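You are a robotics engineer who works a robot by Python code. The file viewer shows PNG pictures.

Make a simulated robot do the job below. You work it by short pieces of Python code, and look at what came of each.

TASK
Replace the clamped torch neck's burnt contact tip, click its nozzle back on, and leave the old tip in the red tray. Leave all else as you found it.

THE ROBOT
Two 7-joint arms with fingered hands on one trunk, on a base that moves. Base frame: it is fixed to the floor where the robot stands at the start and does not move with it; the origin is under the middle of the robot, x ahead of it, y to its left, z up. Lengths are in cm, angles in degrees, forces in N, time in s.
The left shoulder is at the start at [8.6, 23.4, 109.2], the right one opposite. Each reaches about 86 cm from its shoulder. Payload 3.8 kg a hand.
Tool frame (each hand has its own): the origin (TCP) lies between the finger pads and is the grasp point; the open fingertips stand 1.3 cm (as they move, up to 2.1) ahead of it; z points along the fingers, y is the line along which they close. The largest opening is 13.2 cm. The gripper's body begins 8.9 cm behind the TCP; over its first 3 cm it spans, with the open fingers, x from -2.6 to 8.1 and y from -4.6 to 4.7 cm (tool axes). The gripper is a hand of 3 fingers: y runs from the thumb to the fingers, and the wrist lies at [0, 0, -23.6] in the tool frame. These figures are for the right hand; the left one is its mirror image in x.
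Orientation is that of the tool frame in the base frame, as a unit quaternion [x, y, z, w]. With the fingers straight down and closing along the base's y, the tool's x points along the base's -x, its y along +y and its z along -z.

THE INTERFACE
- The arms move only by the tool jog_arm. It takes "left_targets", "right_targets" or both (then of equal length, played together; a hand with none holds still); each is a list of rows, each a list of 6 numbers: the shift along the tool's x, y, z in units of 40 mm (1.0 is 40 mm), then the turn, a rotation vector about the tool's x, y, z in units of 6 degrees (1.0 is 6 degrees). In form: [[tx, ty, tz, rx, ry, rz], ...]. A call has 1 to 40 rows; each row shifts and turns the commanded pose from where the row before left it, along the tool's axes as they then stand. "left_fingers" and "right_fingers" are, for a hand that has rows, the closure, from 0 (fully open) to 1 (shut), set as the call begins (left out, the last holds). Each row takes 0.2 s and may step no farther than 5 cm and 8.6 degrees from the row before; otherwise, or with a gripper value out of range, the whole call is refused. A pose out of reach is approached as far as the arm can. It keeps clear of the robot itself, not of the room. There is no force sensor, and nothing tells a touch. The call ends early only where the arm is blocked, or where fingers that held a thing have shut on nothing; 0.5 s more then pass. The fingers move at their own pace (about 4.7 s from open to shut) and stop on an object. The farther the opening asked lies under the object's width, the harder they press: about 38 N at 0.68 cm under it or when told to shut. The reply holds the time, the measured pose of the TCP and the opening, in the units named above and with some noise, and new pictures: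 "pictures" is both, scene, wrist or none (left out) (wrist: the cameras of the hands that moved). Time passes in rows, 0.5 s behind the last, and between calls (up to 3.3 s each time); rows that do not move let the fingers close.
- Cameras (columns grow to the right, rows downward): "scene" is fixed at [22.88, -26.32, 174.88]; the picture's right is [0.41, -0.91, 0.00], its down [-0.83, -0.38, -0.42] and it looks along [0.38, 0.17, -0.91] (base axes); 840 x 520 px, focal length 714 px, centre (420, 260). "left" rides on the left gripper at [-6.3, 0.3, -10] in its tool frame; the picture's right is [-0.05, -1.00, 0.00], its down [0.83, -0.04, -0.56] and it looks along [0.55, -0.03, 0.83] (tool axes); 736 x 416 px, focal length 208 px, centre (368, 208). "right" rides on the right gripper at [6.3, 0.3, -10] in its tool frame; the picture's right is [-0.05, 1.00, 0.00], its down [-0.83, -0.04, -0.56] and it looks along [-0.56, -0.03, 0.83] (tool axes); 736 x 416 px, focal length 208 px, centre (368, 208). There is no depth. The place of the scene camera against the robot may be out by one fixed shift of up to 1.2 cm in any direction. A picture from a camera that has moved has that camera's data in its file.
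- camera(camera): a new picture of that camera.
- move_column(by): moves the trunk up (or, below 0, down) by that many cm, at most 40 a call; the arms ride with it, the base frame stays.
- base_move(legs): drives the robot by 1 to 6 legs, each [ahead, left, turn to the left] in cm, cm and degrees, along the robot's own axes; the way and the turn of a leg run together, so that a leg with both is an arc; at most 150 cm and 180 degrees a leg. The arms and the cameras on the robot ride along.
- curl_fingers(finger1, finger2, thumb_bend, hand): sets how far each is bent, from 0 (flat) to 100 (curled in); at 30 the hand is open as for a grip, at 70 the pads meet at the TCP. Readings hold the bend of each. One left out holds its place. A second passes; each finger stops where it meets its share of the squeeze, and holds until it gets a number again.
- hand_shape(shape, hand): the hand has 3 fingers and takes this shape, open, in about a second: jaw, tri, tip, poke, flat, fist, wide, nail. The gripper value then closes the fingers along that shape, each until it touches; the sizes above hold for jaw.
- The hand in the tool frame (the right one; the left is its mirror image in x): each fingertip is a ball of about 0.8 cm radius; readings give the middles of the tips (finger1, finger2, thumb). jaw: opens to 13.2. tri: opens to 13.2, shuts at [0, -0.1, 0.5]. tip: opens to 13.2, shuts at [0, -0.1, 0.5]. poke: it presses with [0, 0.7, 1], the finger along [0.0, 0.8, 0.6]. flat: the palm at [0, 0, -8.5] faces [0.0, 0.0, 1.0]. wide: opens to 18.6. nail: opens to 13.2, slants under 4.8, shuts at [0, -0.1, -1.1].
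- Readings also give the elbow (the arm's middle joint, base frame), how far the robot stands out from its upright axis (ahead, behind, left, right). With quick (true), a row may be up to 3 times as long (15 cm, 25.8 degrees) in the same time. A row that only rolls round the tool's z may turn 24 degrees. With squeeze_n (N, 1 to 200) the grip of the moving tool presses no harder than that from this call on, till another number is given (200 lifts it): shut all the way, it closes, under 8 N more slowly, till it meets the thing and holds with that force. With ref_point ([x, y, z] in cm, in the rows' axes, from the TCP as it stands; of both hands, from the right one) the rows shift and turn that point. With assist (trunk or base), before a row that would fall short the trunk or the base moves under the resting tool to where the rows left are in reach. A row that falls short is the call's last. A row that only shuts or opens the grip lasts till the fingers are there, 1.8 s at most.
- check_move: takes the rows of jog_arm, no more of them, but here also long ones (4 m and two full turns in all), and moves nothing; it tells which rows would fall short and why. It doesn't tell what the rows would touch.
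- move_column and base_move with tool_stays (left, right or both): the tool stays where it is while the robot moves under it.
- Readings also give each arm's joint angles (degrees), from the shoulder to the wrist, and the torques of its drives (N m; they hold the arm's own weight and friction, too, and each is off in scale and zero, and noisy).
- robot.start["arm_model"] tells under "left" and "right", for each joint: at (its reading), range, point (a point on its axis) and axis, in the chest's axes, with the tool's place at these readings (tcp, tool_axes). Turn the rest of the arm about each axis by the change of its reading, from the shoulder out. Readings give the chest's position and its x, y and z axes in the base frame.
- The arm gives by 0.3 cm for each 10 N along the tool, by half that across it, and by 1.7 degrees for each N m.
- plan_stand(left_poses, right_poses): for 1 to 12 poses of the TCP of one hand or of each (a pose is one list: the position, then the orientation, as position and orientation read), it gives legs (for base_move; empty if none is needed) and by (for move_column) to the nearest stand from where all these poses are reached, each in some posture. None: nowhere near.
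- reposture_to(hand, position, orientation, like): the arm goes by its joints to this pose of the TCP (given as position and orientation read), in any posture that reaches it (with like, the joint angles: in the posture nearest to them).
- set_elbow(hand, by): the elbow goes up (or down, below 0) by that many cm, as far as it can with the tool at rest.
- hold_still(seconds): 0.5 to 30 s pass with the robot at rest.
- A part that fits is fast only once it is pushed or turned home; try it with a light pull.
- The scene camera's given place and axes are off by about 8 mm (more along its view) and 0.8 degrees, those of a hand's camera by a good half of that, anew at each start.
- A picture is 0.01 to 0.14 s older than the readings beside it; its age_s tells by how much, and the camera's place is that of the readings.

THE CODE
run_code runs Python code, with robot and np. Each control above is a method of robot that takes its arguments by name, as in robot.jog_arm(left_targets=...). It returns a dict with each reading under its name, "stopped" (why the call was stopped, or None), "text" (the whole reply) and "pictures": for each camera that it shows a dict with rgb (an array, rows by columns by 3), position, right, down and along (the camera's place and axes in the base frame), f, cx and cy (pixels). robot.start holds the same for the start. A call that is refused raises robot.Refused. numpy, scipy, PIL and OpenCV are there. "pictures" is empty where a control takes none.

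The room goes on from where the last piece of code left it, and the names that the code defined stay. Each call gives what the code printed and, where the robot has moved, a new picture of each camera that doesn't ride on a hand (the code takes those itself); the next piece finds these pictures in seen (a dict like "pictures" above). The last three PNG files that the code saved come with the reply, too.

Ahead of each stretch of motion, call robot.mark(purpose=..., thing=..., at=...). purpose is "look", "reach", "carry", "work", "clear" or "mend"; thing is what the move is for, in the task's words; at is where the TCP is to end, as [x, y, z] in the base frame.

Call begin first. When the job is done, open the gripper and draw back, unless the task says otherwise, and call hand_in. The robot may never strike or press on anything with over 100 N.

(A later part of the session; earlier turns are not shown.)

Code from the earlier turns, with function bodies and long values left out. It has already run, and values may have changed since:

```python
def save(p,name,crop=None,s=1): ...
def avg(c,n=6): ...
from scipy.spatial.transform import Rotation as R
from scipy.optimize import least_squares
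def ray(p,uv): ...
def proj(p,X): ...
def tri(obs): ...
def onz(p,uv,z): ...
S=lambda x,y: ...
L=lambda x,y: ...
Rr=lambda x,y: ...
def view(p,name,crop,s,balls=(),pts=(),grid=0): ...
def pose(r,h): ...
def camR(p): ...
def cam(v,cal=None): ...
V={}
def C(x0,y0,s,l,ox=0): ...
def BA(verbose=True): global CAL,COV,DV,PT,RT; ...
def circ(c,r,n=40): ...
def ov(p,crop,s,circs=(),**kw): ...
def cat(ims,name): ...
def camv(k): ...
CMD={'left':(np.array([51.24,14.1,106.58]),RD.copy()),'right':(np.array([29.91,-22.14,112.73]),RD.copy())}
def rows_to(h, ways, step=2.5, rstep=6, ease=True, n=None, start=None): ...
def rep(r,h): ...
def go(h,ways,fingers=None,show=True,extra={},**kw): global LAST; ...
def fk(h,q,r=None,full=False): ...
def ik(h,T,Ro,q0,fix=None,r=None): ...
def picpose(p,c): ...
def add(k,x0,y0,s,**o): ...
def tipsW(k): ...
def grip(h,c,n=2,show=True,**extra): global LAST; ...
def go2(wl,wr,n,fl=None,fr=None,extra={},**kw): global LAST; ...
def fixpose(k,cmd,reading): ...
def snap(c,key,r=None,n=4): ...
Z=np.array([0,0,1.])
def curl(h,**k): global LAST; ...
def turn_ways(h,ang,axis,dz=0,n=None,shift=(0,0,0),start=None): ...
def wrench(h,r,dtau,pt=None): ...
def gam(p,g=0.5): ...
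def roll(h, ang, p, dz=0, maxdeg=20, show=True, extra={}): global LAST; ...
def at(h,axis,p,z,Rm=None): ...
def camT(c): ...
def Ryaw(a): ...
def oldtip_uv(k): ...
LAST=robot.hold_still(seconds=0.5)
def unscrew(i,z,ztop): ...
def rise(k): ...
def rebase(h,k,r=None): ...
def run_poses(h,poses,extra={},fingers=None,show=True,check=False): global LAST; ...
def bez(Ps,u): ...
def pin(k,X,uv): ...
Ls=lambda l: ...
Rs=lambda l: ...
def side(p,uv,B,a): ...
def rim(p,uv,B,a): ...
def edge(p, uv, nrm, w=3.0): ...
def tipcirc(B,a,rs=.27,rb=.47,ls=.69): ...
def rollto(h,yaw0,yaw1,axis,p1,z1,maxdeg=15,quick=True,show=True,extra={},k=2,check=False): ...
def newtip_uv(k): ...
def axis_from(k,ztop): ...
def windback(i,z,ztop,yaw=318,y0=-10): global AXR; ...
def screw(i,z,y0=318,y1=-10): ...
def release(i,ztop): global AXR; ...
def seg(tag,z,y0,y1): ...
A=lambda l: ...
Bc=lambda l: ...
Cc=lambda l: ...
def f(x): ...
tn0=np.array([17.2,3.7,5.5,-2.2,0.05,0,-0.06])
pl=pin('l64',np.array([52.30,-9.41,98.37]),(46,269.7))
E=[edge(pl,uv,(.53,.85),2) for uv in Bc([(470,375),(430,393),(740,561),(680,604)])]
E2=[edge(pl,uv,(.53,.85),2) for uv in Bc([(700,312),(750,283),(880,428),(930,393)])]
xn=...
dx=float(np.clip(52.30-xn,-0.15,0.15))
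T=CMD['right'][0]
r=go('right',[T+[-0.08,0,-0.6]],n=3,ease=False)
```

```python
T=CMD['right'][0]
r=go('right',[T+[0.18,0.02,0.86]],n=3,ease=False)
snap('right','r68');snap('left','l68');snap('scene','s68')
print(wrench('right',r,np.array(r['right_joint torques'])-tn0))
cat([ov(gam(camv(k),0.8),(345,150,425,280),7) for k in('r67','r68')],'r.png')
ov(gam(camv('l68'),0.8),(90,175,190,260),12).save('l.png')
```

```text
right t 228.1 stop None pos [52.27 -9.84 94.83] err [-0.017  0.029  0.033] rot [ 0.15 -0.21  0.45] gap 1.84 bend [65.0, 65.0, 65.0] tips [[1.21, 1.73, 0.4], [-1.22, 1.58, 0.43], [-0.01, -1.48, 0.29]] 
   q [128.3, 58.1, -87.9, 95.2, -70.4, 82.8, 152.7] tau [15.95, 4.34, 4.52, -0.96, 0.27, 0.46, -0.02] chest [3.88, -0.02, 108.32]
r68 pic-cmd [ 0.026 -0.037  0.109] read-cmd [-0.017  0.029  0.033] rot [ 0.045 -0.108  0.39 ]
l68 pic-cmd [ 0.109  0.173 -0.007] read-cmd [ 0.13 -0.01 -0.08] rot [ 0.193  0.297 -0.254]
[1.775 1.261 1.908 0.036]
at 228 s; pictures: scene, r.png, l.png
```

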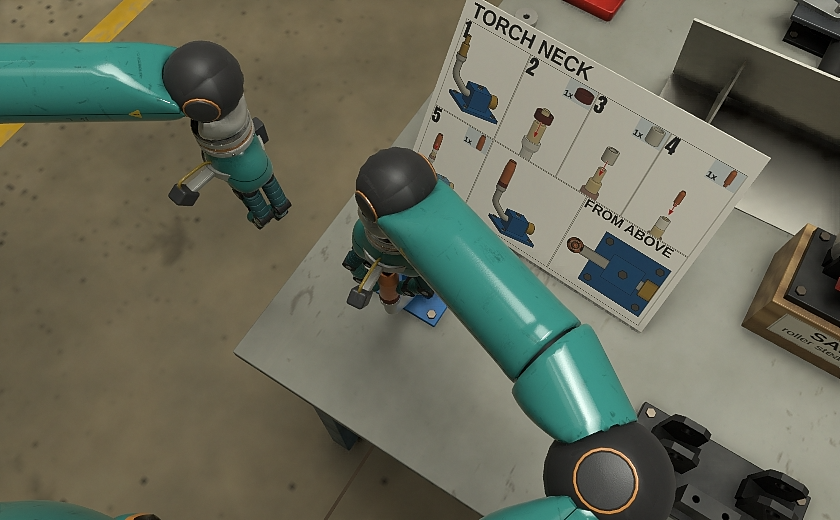

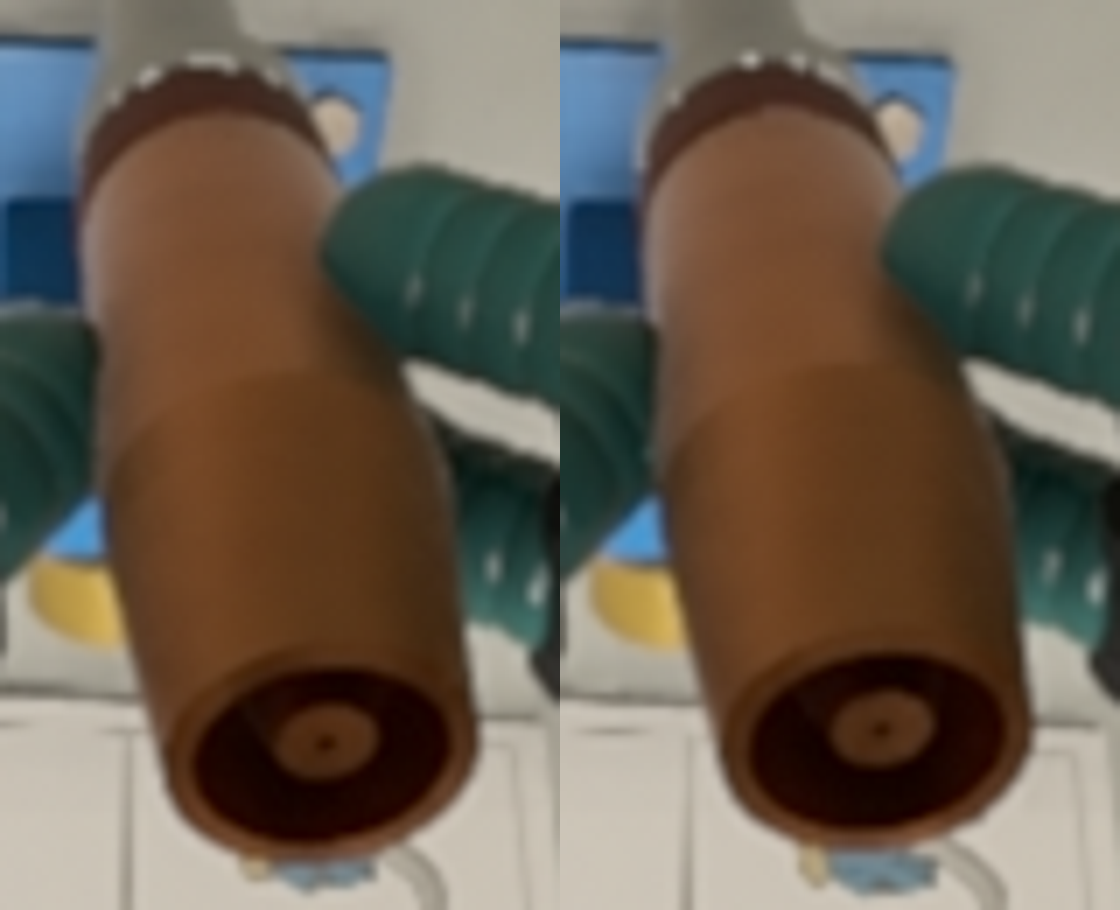

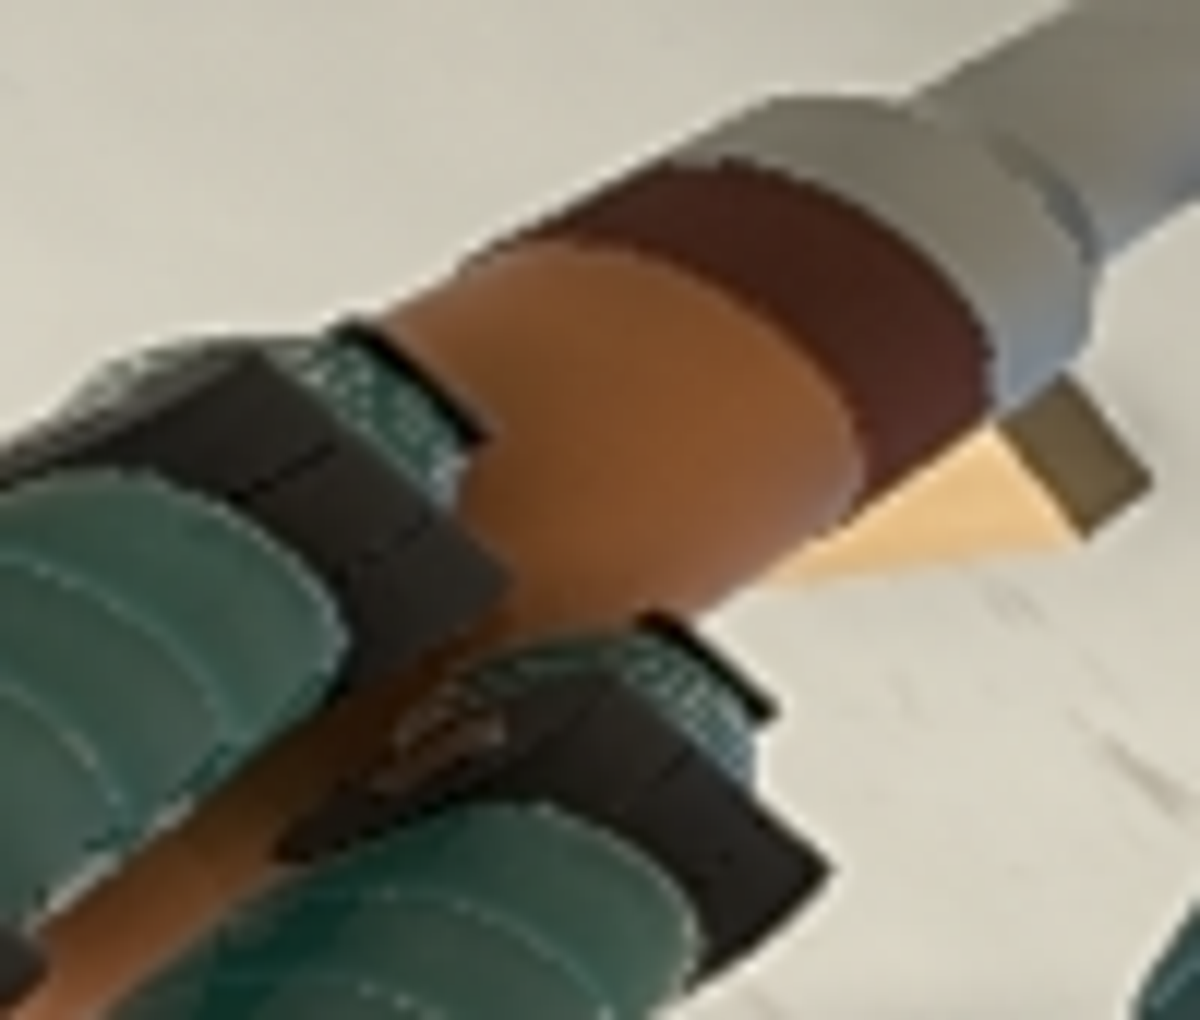

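```python
robot.mark(purpose="work", thing="nozzle", at=[52.35,-9.85,95.1])
T,Rm=CMD['right']
r=go('right',[T+np.array([0.06,0.02,0.30])],n=2)
print(wrench('right',r,np.array(r['right_joint torques'])-tn0))
snap('left','l60')
print([k for k in V.keys()][-8:])
ks=[k for k in V.keys() if k.startswith('l')][-3:]
cat([view(V[k],None,(90,175,190,260),5) for k in ks],'a.png')
```

```text
right t 228.7 stop None pos [52.29 -9.84 94.87] err [-0.057  0.009 -0.227] rot [0.04 0.03 0.34] gap 1.86 bend [65.0, 65.0, 65.0] tips [[1.14, 1.73, 0.54], [-1.22, 1.58, 0.43], [-0.01, -1.48, 0.29]] 
   q [128.3, 58.0, -87.8, 94.9, -70.2, 83.0, 152.5] tau [19.18, 6.36, 6.08, -2.68, -0.09, 0.65, -0.07] chest [3.91, -0.01, 108.31]
[ 0.699  3.194 -5.331 -0.001]
l60 pic-cmd [ 0.114  0.15  -0.054] read-cmd [ 0.16 -0.01 -0.11] rot [ 0.343  0.326 -0.247]
['l66', 's66', 'r67', 'l67', 's67', 'r68', 'l68', 's68']
at 229 s; pictures: scene, a.png
```

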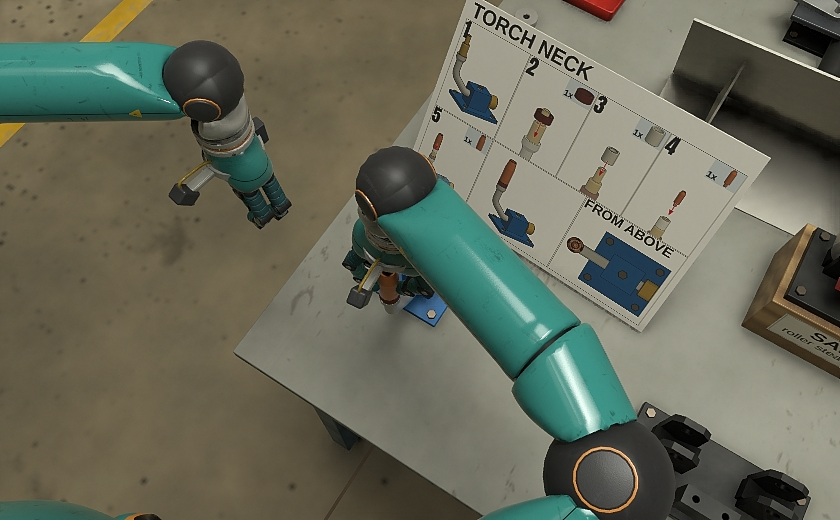

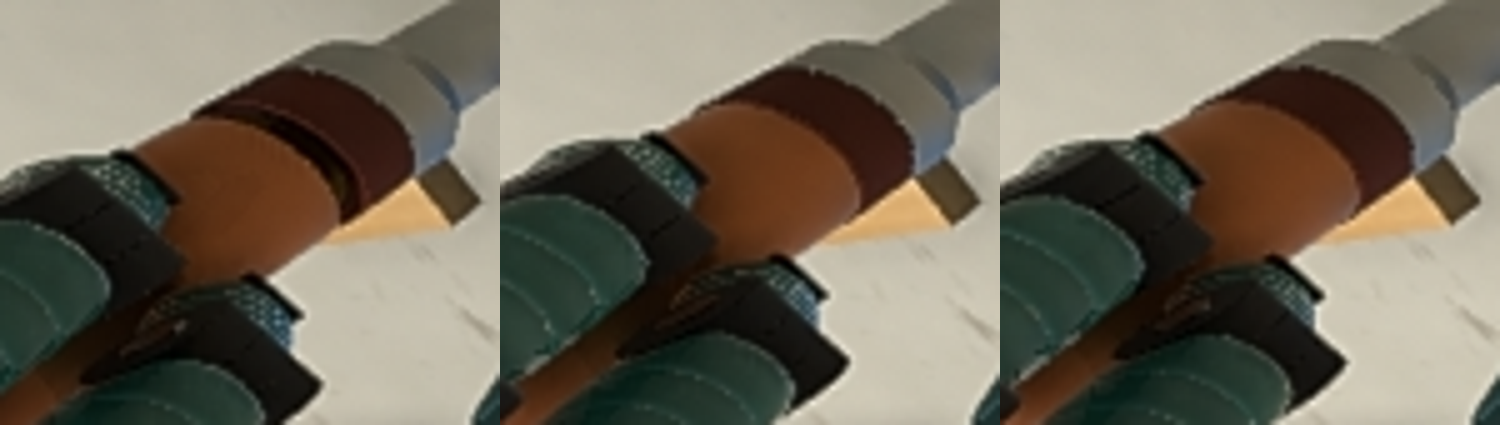

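```python
snap('right','r70');snap('scene','s70')
cat([view(V[k],None,(90,175,190,260),5) for k in ['l68','l60']],'a.png')
view(V['l60'],'b.png',(0,0,736,416),2)
view(V['r70'],'c.png',(0,0,736,416),2)
print(LAST['text'])
```

```text
r70 pic-cmd [-0.044 -0.084 -0.138] read-cmd [-0.057  0.009 -0.227] rot [0.002 0.231 0.491]
time: 228.7
left_position: [53.66, 9.29, 96.89]
left_orientation: [0.987, -0.158, -0.002, -0.002]
left_finger_gap: 0.55
left_shape: fingers
left_bend: [70.0, 65.0, 70.0]
left_fingertips: [[-1.26, 0.77, 0.44], [1.15, 1.67, 0.65], [0.03, -0.92, 0.4]]
left_joint angles: [132.3, 53.9, -90.5, 88.6, -68.5, 86.9, 132.7]
left_joint torques: [15.84, 2.84, 5.66, -2.27, 0.11, 0.02, -0.03]
left_elbow: [36.64, 34.07, 121.08]
right_position: [52.29, -9.84, 94.87]
right_orientation: [-0.003, 1.0, 0.03, 0.001]
right_finger_gap: 1.86
right_shape: jaw
right_bend: [65.0, 65.0, 65.0]
right_fingertips: [[1.14, 1.73, 0.54], [-1.22, 1.58, 0.43], [-0.01, -1.48, 0.29]]
right_joint angles: [128.3, 58.0, -87.8, 94.9, -70.2, 83.0, 152.5]
right_joint torques: [19.18, 6.36, 6.08, -2.68, -0.09, 0.65, -0.07]
right_elbow: [36.5, -36.44, 119.31]
right joints allow a turn about the tool's z of: [20.0, -320.0]
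trunk travel left (down, up): [-38.3, 9.9]
robot x, y, heading: [-0.01, 0.08, 0.3]
stands out: [58.7, 28.0, 41.2, 43.5]
chest position: [3.91, -0.01, 108.31]
chest axes: [[0.8993, 0.0, -0.4372], [0.0, 1.0, -0.0002], [0.4372, 0.0002, 0.8993]]
at 229 s; pictures: a.png, b.png, c.png
```

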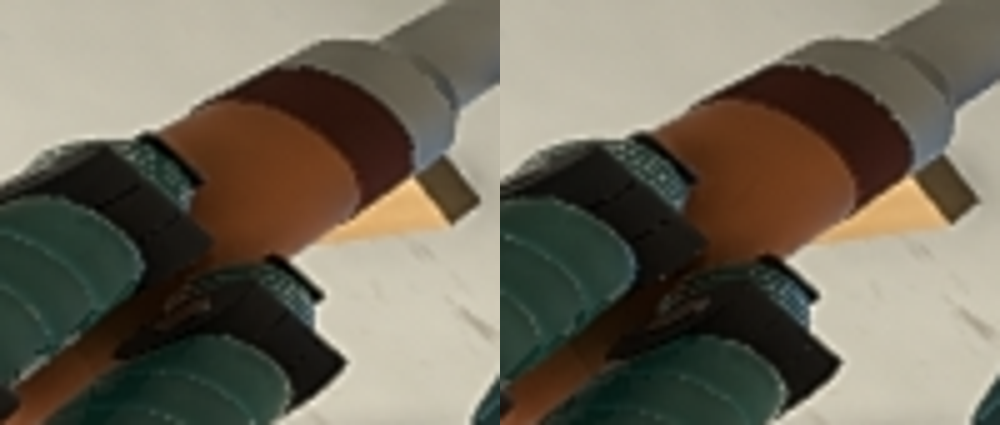

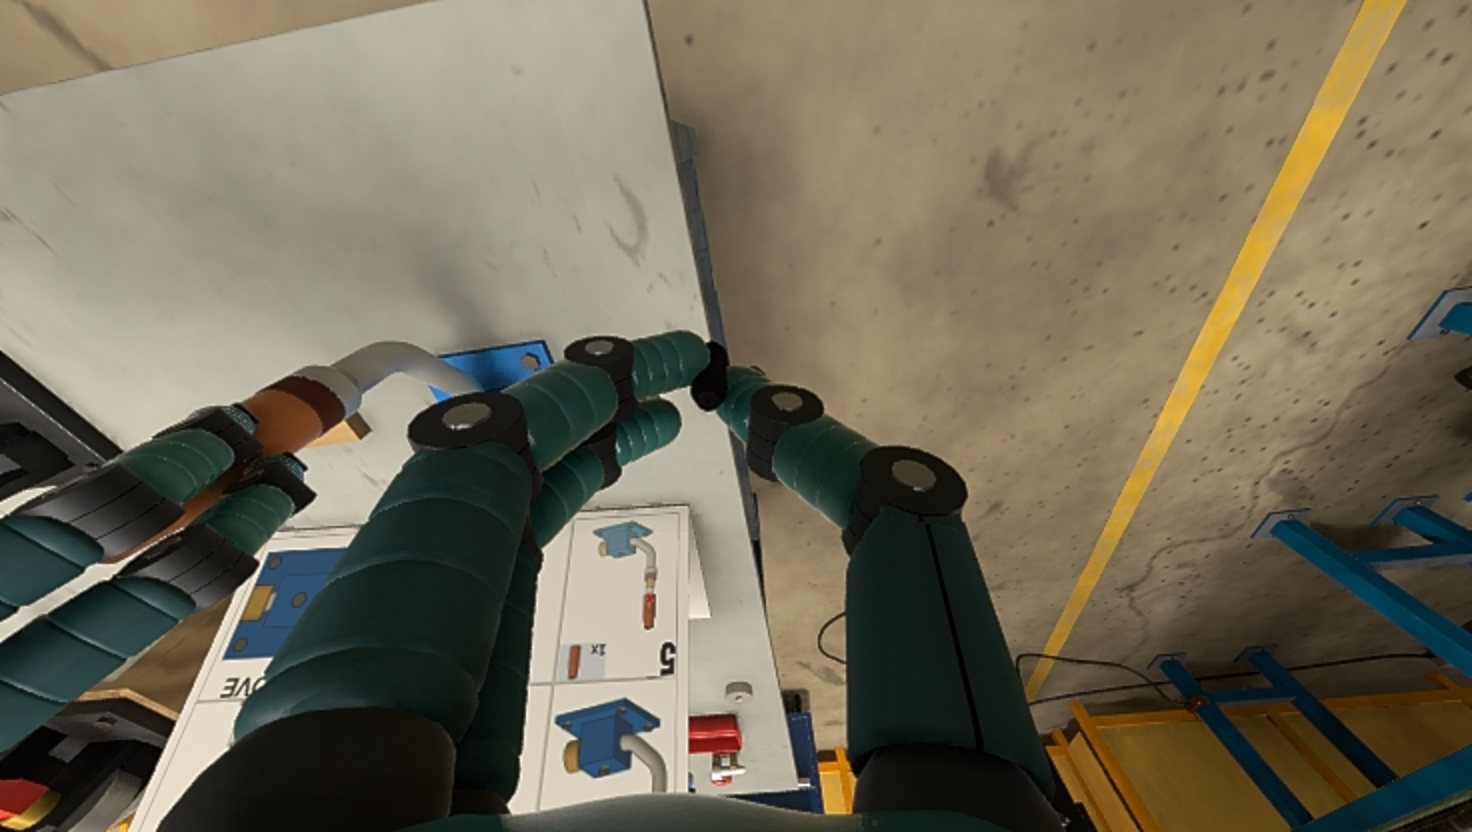

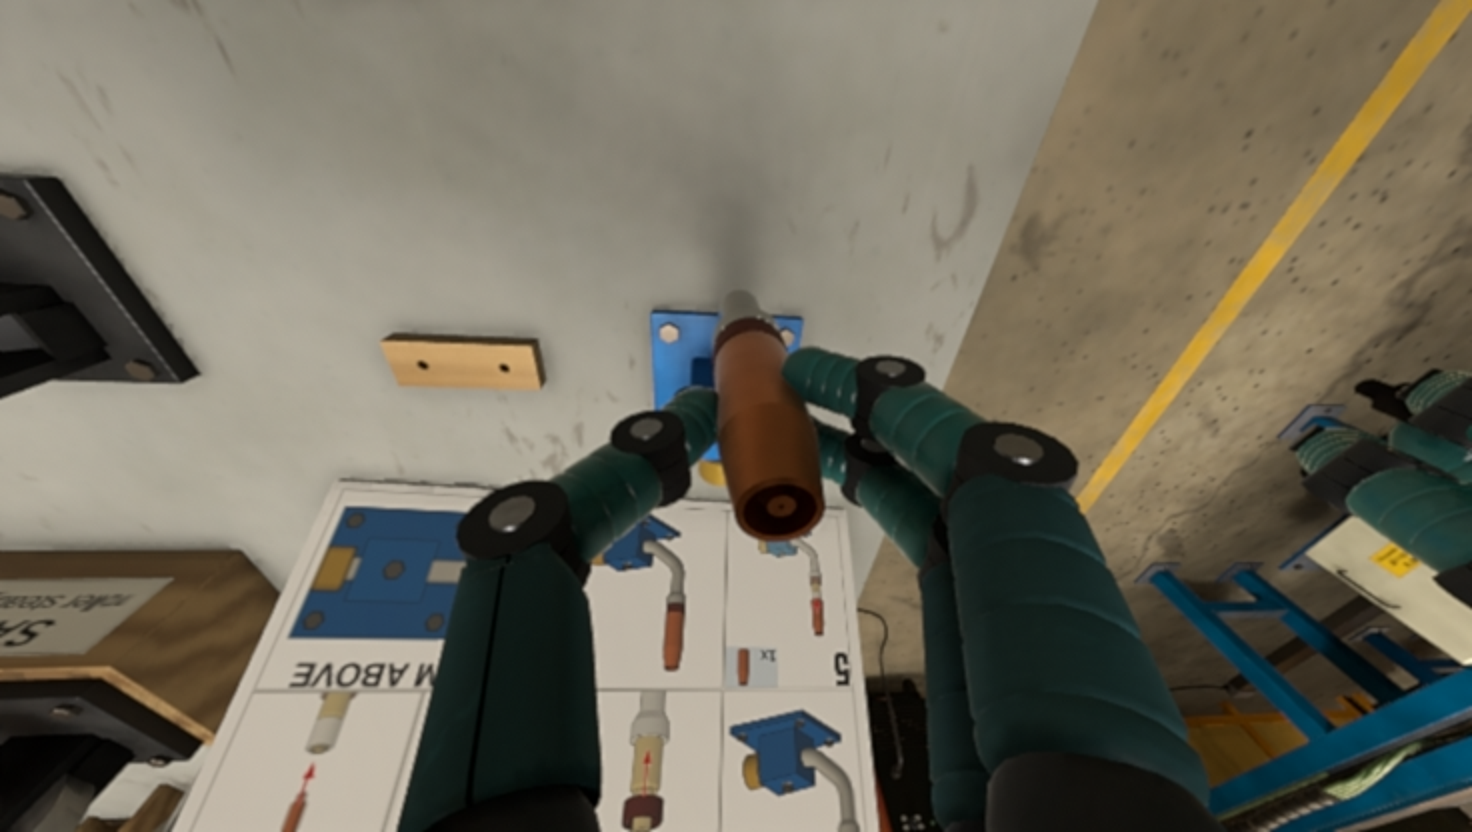

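```python
pl=cam(V['l60']);pr=cam(V['r70']);ps=cam(V['s70'])
for nm,uv in dict(cable_loop=(820,640),cable2=(843,612),cable3=(843,660),yl1=(1382,5),yl2=(1035,695),cabA=(1020,660),foot1=(1165,662),foot2=(1255,655),foot3=(1275,522),foot4=(1405,510),foot5=(1430,320),welder=(797,692),yel=(1075,712)).items():
    print('L',nm,onz(pl,np.array(uv)/2,0).round(0))
for nm,uv in dict(cable_loop=(885,622),c2=(860,610),yl1=(1455,5),yl2=(1085,505),foot1=(1155,573),foot2=(1240,572),foot3=(1300,425),welder=(915,682),welder2=(868,680)).items():
    print('R',nm,onz(pr,np.array(uv)/2,0).round(0))
for nm,uv in dict(tray_nl=(737,716),tray_n=(690,718),tray_fl=(742,750),spool=(738,685),bench_far=(797,790),benchl=(765,620)).items():
    print('L',nm,onz(pl,np.array(uv)/2,78).round(1))
view(V['l60'],'a.png',(320,290,440,416),8)
view(V['r70'],'b.png',(400,290,520,416),8)
```

```text
L cable_loop [251.  -1.   0.]
L cable2 [231.  13.   0.]
L cable3 [273.   7.   0.]
L yl1 [ 60. 137.  -0.]
L yl2 [344. 107.   0.]
L cabA [300.  94.   0.]
L foot1 [325. 168.   0.]
L foot2 [332. 212.   0.]
L foot3 [219. 179.   0.]
L foot4 [226. 224.   0.]
L foot5 [138. 186.   0.]
L welder [300. -22.   0.]
L yel [375. 132.   0.]
R cable_loop [241.  59.   0.]
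R c2 [228.  45.   0.]
R yl1 [ 31. 140.   0.]
R yl2 [169. 125.   0.]
R foot1 [219. 180.   0.]
R foot2 [224. 223.   0.]
R foot3 [137. 188.   0.]
R welder [307.  86.   0.]
R welder2 [299.  58.  -0.]
L tray_nl [121.3  -8.1  78. ]
L tray_n [119.7 -15.5  78. ]
L tray_fl [134.8 -10.9  78. ]
L spool [111.5  -5.3  78. ]
L bench_far [158.5  -5.6  78. ]
L benchl [96.4  2.3 78. ]
at 229 s; pictures: a.png, b.png
```

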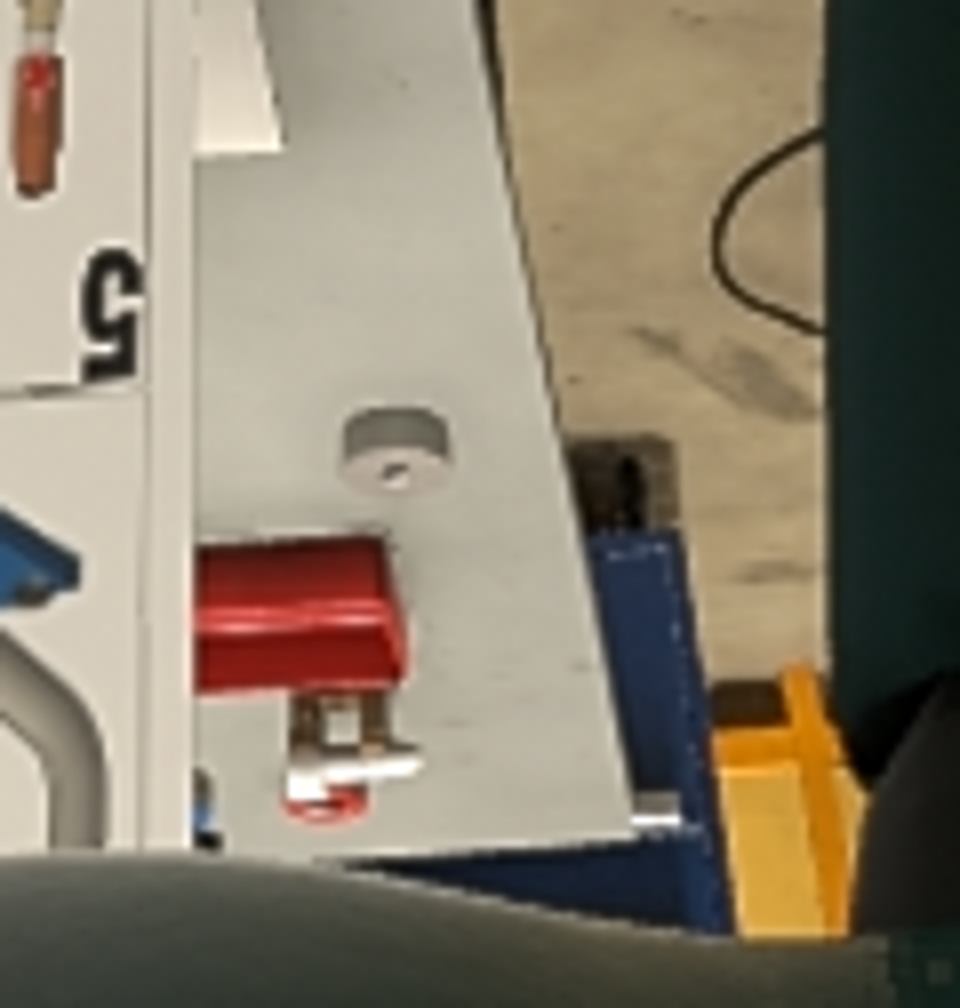

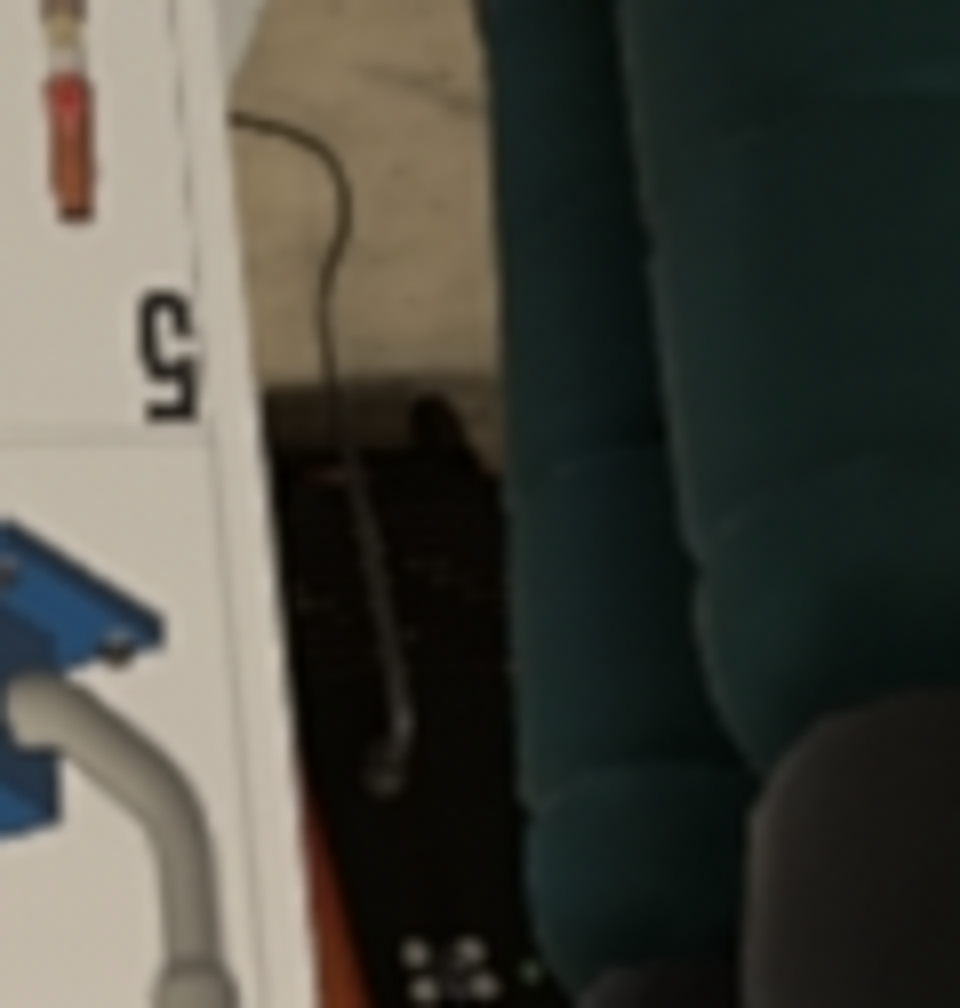

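```python
print({k:robot.start[k] for k in ['right_position','right_orientation','left_position','stands out','chest position']})
T,Rm=CMD['right']
ways=[(np.array([52.3,-9.75,103.0]),Rm),(np.array([49,-12,108.5]),Ryaw(0)),(np.array([42,-18,110]),Ryaw(0))]
rows,_=rows_to('right',ways)
print(robot.check_move(right_targets=rows)['text'])
```

```text
{'right_position': [29.89, -22.15, 112.76], 'right_orientation': [-0.001, 1.0, 0.0, 0.0], 'left_position': [51.22, 14.07, 106.56], 'stands out': [59.9, 28.0, 44.4, 51.5], 'chest position': [3.77, 0.01, 108.17]}
every row is in reach
right fingertips at the last pose, as now bent (base frame): [[40.9, -16.2, 109.5], [43.3, -16.3, 109.6], [42.1, -19.4, 109.7]]
at 229 s; pictures: scene
```

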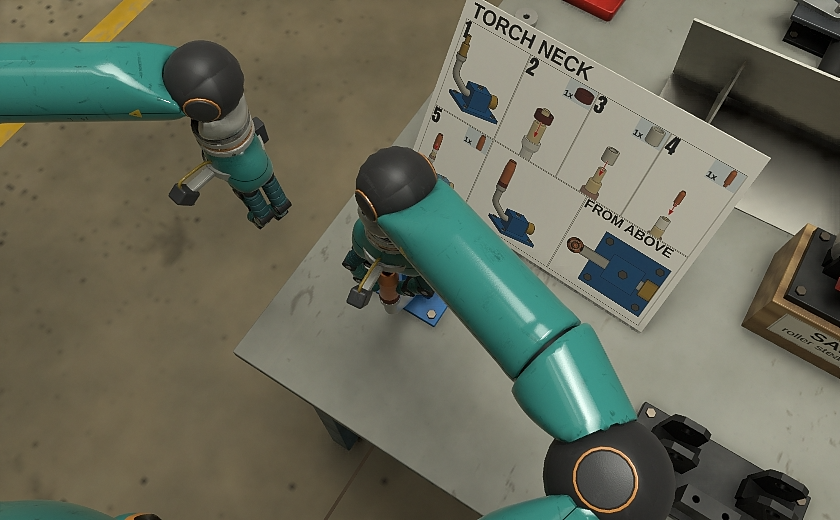

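```python
robot.mark(purpose="clear", thing="nozzle", at=[32,-23,110])
T,Rm=CMD['right']
ways=[(np.array([52.3,-9.75,103.0]),Rm),(np.array([48,-12.5,108]),Ryaw(0)),(np.array([32,-23,110]),Ryaw(0))]
rows,_=rows_to('right',ways)
print(robot.check_move(right_targets=rows)['text'])
r=grip('right',0.66,n=1)
if r['right_finger_gap']>3.2:
    r=go('right',ways,step=2.8)
snap('left','l71');snap('right','r71');snap('scene','s71')
view(V['l71'],'a.png',(0,130,260,330),4)
view(V['r71'],'b.png',(0,0,736,416),2)
print(r['text'])
```

```text
every row is in reach
right fingertips at the last pose, as now bent (base frame): [[30.9, -21.3, 109.5], [33.3, -21.4, 109.6], [32.1, -24.5, 109.7]]
right t 230.1 stop None pos [52.34 -9.98 95.16] err [-0.007 -0.131  0.063] rot [ 0.15 -0.09  0.34] gap 4.41 bend [56.0, 57.0, 57.0] tips [[1.21, 3.19, 0.5], [-1.23, 2.95, 0.56], [0.03, -3.13, 0.45]] 
   q [128.4, 58.2, -87.7, 94.9, -70.2, 83.1, 152.4] tau [16.87, 3.83, 5.34, -1.89, 0.0, -0.03, -0.03] chest [3.88, -0.03, 108.32]
right t 233.7 stop None pos [ 32.07 -23.04 110.08] err [ 0.07 -0.04  0.08] rot [-0.11  0.11  0.23] gap 4.46 bend [56.0, 57.0, 57.0] tips [[1.21, 3.19, 0.5], [-1.23, 2.95, 0.56], [0.03, -3.13, 0.45]] 
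   q [148.8, 92.0, -77.7, 126.0, -47.1, 104.2, 161.4] tau [8.19, -3.61, 3.69, -3.64, 0.08, 0.13, -0.01] chest [3.87, -0.05, 108.31]
l71 pic-cmd [ 0.084  0.12  -0.054] read-cmd [ 0.13 -0.04 -0.11] rot [ 0.343  0.326 -0.248]
r71 pic-cmd [-0.012 -0.233  0.052] read-cmd [ 0.07 -0.04  0.08] rot [-0.169  0.079  0.24 ]
time: 233.7
left_position: [53.63, 9.26, 96.89]
left_orientation: [0.987, -0.158, -0.002, -0.002]
left_finger_gap: 0.55
left_shape: fingers
left_bend: [70.0, 65.0, 70.0]
left_fingertips: [[-1.26, 0.77, 0.44], [1.15, 1.67, 0.65], [0.03, -0.92, 0.4]]
left_joint angles: [132.3, 53.9, -90.5, 88.6, -68.4, 86.9, 132.6]
left_joint torques: [15.44, 2.2, 5.63, -2.4, -0.03, 0.01, 0.08]
left_elbow: [36.7, 34.42, 121.14]
right_position: [32.07, -23.04, 110.08]
right_orientation: [-0.002, 1.0, -0.001, -0.001]
right_finger_gap: 4.46
right_shape: jaw
right_bend: [56.0, 57.0, 57.0]
right_fingertips: [[1.21, 3.19, 0.5], [-1.23, 2.95, 0.56], [0.03, -3.13, 0.45]]
right_joint angles: [148.8, 92.0, -77.7, 126.0, -47.1, 104.2, 161.4]
right_joint torques: [8.19, -3.61, 3.69, -3.64, 0.08, 0.13, -0.01]
right_elbow: [21.23, -49.32, 124.44]
right joints allow a turn about the tool's z of: [10.0, -340.0]
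trunk travel left (down, up): [-38.3, 9.9]
robot x, y, heading: [-0.01, 0.08, 0.3]
stands out: [58.7, 28.0, 41.1, 55.7]
chest position: [3.87, -0.05, 108.31]
chest axes: [[0.8995, 0.0001, -0.437], [0.0, 1.0, 0.0001], [0.437, -0.0001, 0.8995]]
at 234 s; pictures: scene, a.png, b.png
```

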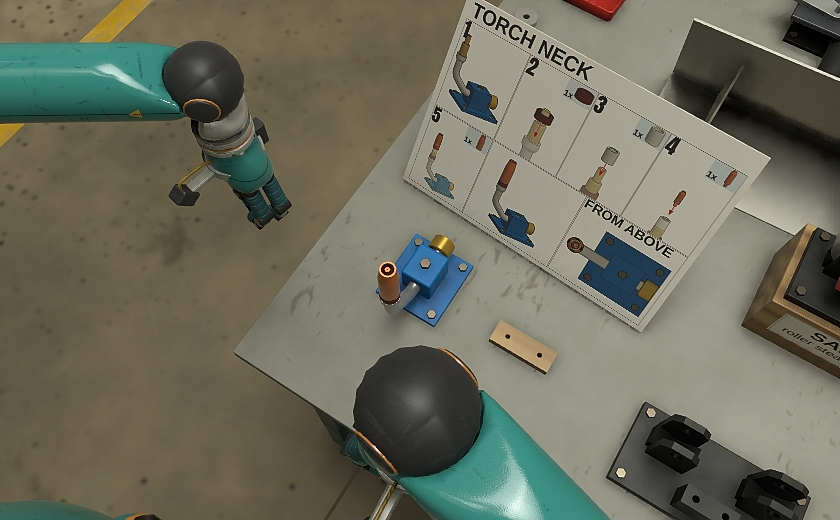

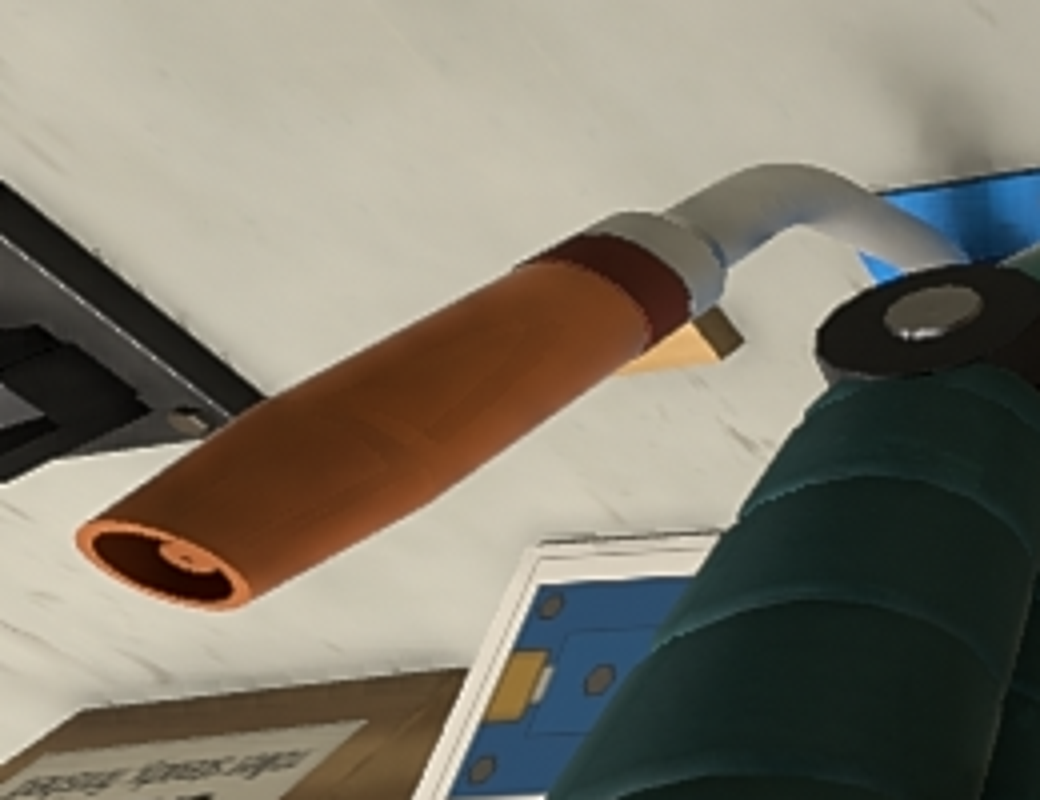

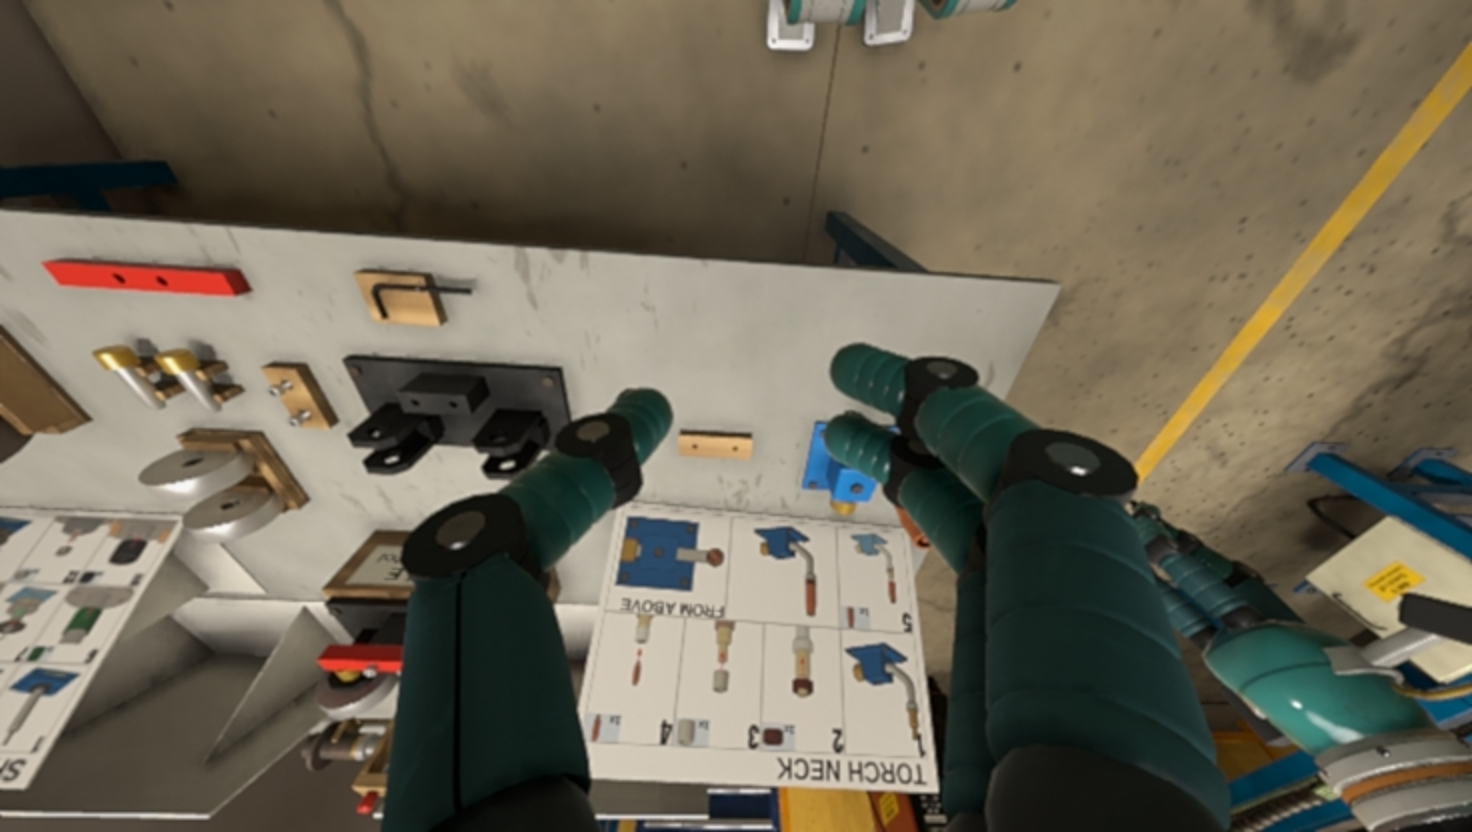

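```python
view(V['s71'],'a.png',(490,0,650,60),8)
def simlegs(legs,s=(0,0,0),n=20):
    x,y,h=s;out=[]
    for a,l,t in legs:
        for i in range(n):
            hm=np.radians(h+t/n/2);x+=(a*np.cos(hm)-l*np.sin(hm))/n;y+=(a*np.sin(hm)+l*np.cos(hm))/n;h+=t/n;out.append((x,y,h))
    return np.array(out)
def arcleg(s,e):
    d=np.array(e[:2],float)-s[:2];t=e[2]-s[2];a=np.radians(s[2]+t/2)
    k=1 if abs(t)<1e-6 else np.radians(t/2)/np.sin(np.radians(t/2))
    return [float(k*(d[0]*np.cos(a)+d[1]*np.sin(a))),float(k*(-d[0]*np.sin(a)+d[1]*np.cos(a))),float(t)]
def bp(s,p):
    a=np.radians(s[2]);return np.array([s[0]+p[0]*np.cos(a)-p[1]*np.sin(a),s[1]+p[0]*np.sin(a)+p[1]*np.cos(a)])
for hd in (-70,-80,-90):
    e=np.array([126,-12])-bp((0,0,hd),(53.6,9.3));print(hd,e,'edge dist',(e-[39.4,9.1])@np.array([0.13,0.99]))
end=(108,40,-80)
legs=[[2,36,0],arcleg((2,36,0),end)];print(legs)
for s in simlegs(legs)[19::2]:
    print(s.round(0),'corner',np.linalg.norm(s[:2]-[39.4,9.1]).round(0),'L',bp(s,(53.6,9.3)).round(0),'R',bp(s,(32,-23)).round(0),'Relb',bp(s,(21,-49)).round(0))
q=R.from_matrix(Ryaw(162-80)).as_quat()
print(robot.plan_stand(left_poses=[[126,-14,82]+list(map(float,q))])['text'])
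```

```text
-70 [98.929 35.187] edge dist 33.56458503256058
-80 [107.534  39.171] edge dist 38.62744675868545
-90 [116.7  41.6] edge dist 42.224
[[2, 36, 0], [85.39957522494699, 77.32996413467798, -80.0]]
[ 2. 36.  0.] corner 46.0 L [56. 45.] R [34. 13.] Relb [ 23. -13.]
[11. 43. -8.] corner 44.0 L [65. 45.] R [40. 16.] Relb [25. -8.]
[ 21.  49. -16.] corner 44.0 L [75. 43.] R [45. 18.] Relb [28. -4.]
[ 32.  53. -24.] corner 45.0 L [84. 40.] R [52. 19.] Relb [31. -0.]
[ 43.  56. -32.] corner 47.0 L [93. 36.] R [58. 20.] Relb [35.  3.]
[ 54.  57. -40.] corner 50.0 L [101.  30.] R [64. 19.] Relb [39.  6.]
[ 66.  57. -48.] corner 55.0 L [109.  23.] R [70. 18.] Relb [43.  9.]
[ 77.  55. -56.] corner 59.0 L [115.  16.] R [76. 16.] Relb [48. 10.]
[ 88.  51. -64.] corner 65.0 L [120.   7.] R [81. 13.] Relb [53. 11.]
[ 98.  46. -72.] corner 70.0 L [124.  -2.] R [86.  9.] Relb [58. 11.]
[108.  40. -80.] corner 75.0 L [126. -11.] R [91.  4.] Relb [63. 11.]
legs: [[75.0, 22.5, 0.0], [0.0, 0.0, -60.0]]
by: 0.0
at 234 s; pictures: scene, a.png
```

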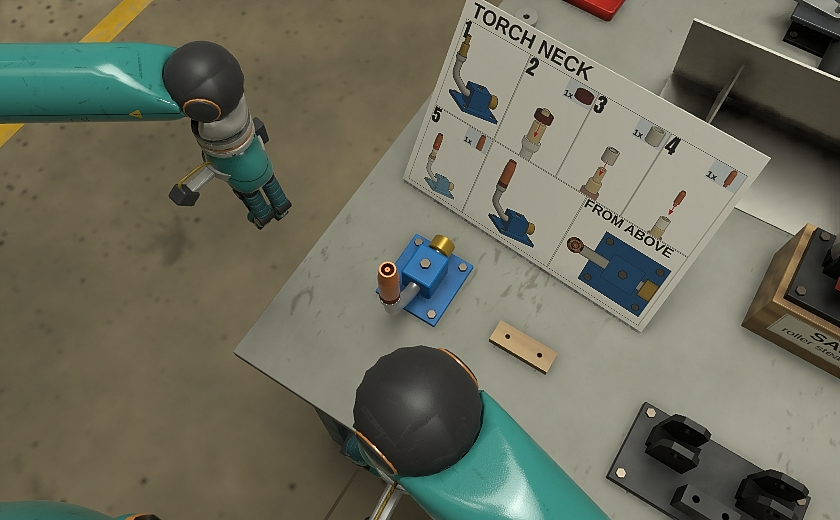

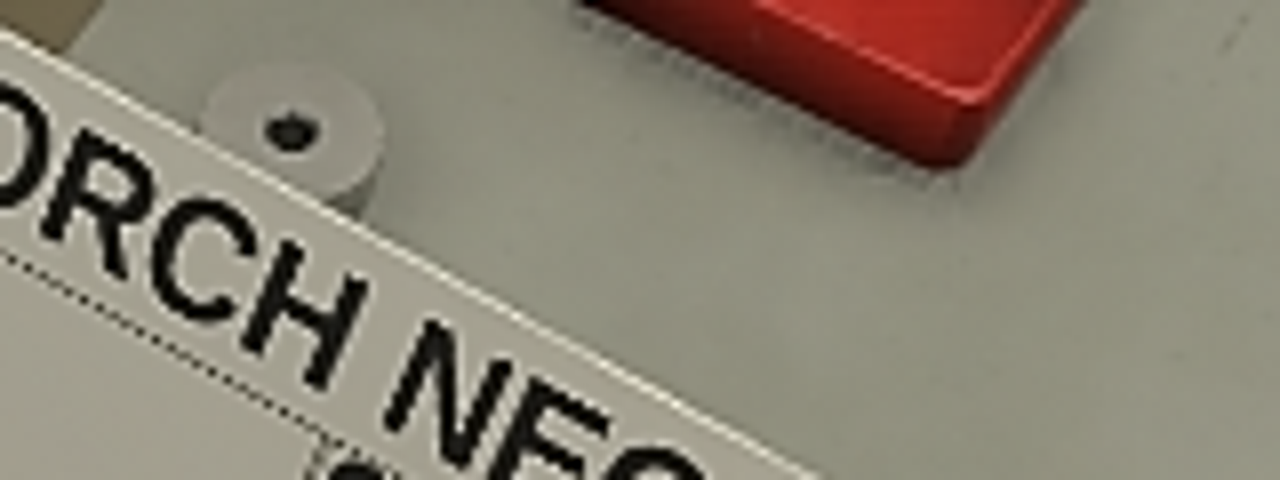

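```python
end=(113,42,-88)
legs=[[2,36,0],arcleg((2,36,0.3),end)];print(legs)
for s in simlegs(legs)[19::4]:
    print(s.round(0),'corner',np.linalg.norm(s[:2]-[39.4,9.1]).round(0),'L',bp(s,(53.6,9.3)).round(0),'R',bp(s,(32,-23)).round(0))
robot.mark(purpose="carry", thing="old tip", at=[124.2,-11.2,97])
CMD0=dict(CMD);B0=LAST['robot x, y, heading']
r=robot.base_move(legs=legs);LAST=r
print(r['text'])
snap('left','l72');rebase('left','l72');snap('right','r72');rebase('right','r72');snap('scene','s72')
view(V['l72'],'a.png',(0,0,736,416),2)
view(V['r72'],'b.png',(0,0,736,416),2)
print(CMD)
```

```text
[[2, 36, 0], [83.95694584709996, 89.8567458388781, -88.3]]
[ 2. 36.  0.] corner 46.0 L [56. 45.] R [34. 13.]
[ 21.  51. -18.] corner 46.0 L [75. 44.] R [45. 20.]
[ 44.  60. -35.] corner 51.0 L [93. 36.] R [57. 22.]
[ 69.  61. -53.] corner 60.0 L [108.  24.] R [70. 21.]
[ 92.  55. -71.] corner 70.0 L [119.   7.] R [81. 17.]
[113.  41. -88.] corner 80.0 L [124. -12.] R [91.  9.]
time: 245.4
left_position: [125.86, -9.98, 96.91]
left_orientation: [-0.606, 0.795, 0.001, 0.003]
left_finger_gap: 0.55
left_shape: fingers
left_bend: [70.0, 65.0, 70.0]
left_fingertips: [[-1.26, 0.77, 0.44], [1.15, 1.67, 0.65], [0.03, -0.92, 0.4]]
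left_joint angles: [132.3, 53.9, -90.5, 88.6, -68.5, 86.9, 132.7]
left_joint torques: [15.56, 2.76, 5.86, -1.91, -0.02, -0.04, 0.04]
left_elbow: [149.75, 7.97, 121.14]
right_position: [92.56, 9.91, 110.21]
right_orientation: [0.688, 0.726, 0.0, -0.001]
right_finger_gap: 4.46
right_shape: jaw
right_bend: [56.0, 57.0, 57.0]
right_fingertips: [[1.21, 3.19, 0.5], [-1.23, 2.95, 0.56], [0.03, -3.13, 0.45]]
right_joint angles: [148.8, 91.8, -77.8, 125.9, -47.1, 104.2, 161.5]
right_joint torques: [7.9, -2.47, 3.56, -3.63, 0.0, -0.01, -0.06]
right_elbow: [65.66, 19.37, 124.6]
trunk travel left (down, up): [-38.3, 9.9]
robot x, y, heading: [113.65, 43.28, -87.1]
stands out: [58.6, 28.0, 41.1, 55.6]
chest position: [114.08, 39.22, 108.31]
chest axes: [[0.0457, -0.8983, -0.4369], [0.9987, 0.0508, 0.0002], [0.022, -0.4364, 0.8995]]
cut short: leg 2
l72 pic-cmd [ 72.357 -19.289  -0.054] read-cmd [ 72.36 -19.28  -0.09] rot [  0.392   0.02  -87.366]
r72 pic-cmd [60.656 32.726  0.124] read-cmd [60.56 32.91  0.21] rot [  0.003   0.227 -86.876]
{'left': (array([125.858,  -9.984,  96.928]), array([[-0.265, -0.964,  0.004],
       [-0.964,  0.265,  0.005],
       [-0.006, -0.002, -1.   ]])), 'right': (array([ 92.608,   9.818, 110.167]), array([[-0.054,  0.999, -0.002],
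       [ 0.999,  0.054,  0.002],
       [ 0.002, -0.002, -1.   ]]))}
at 245 s; pictures: scene, a.png, b.png
```

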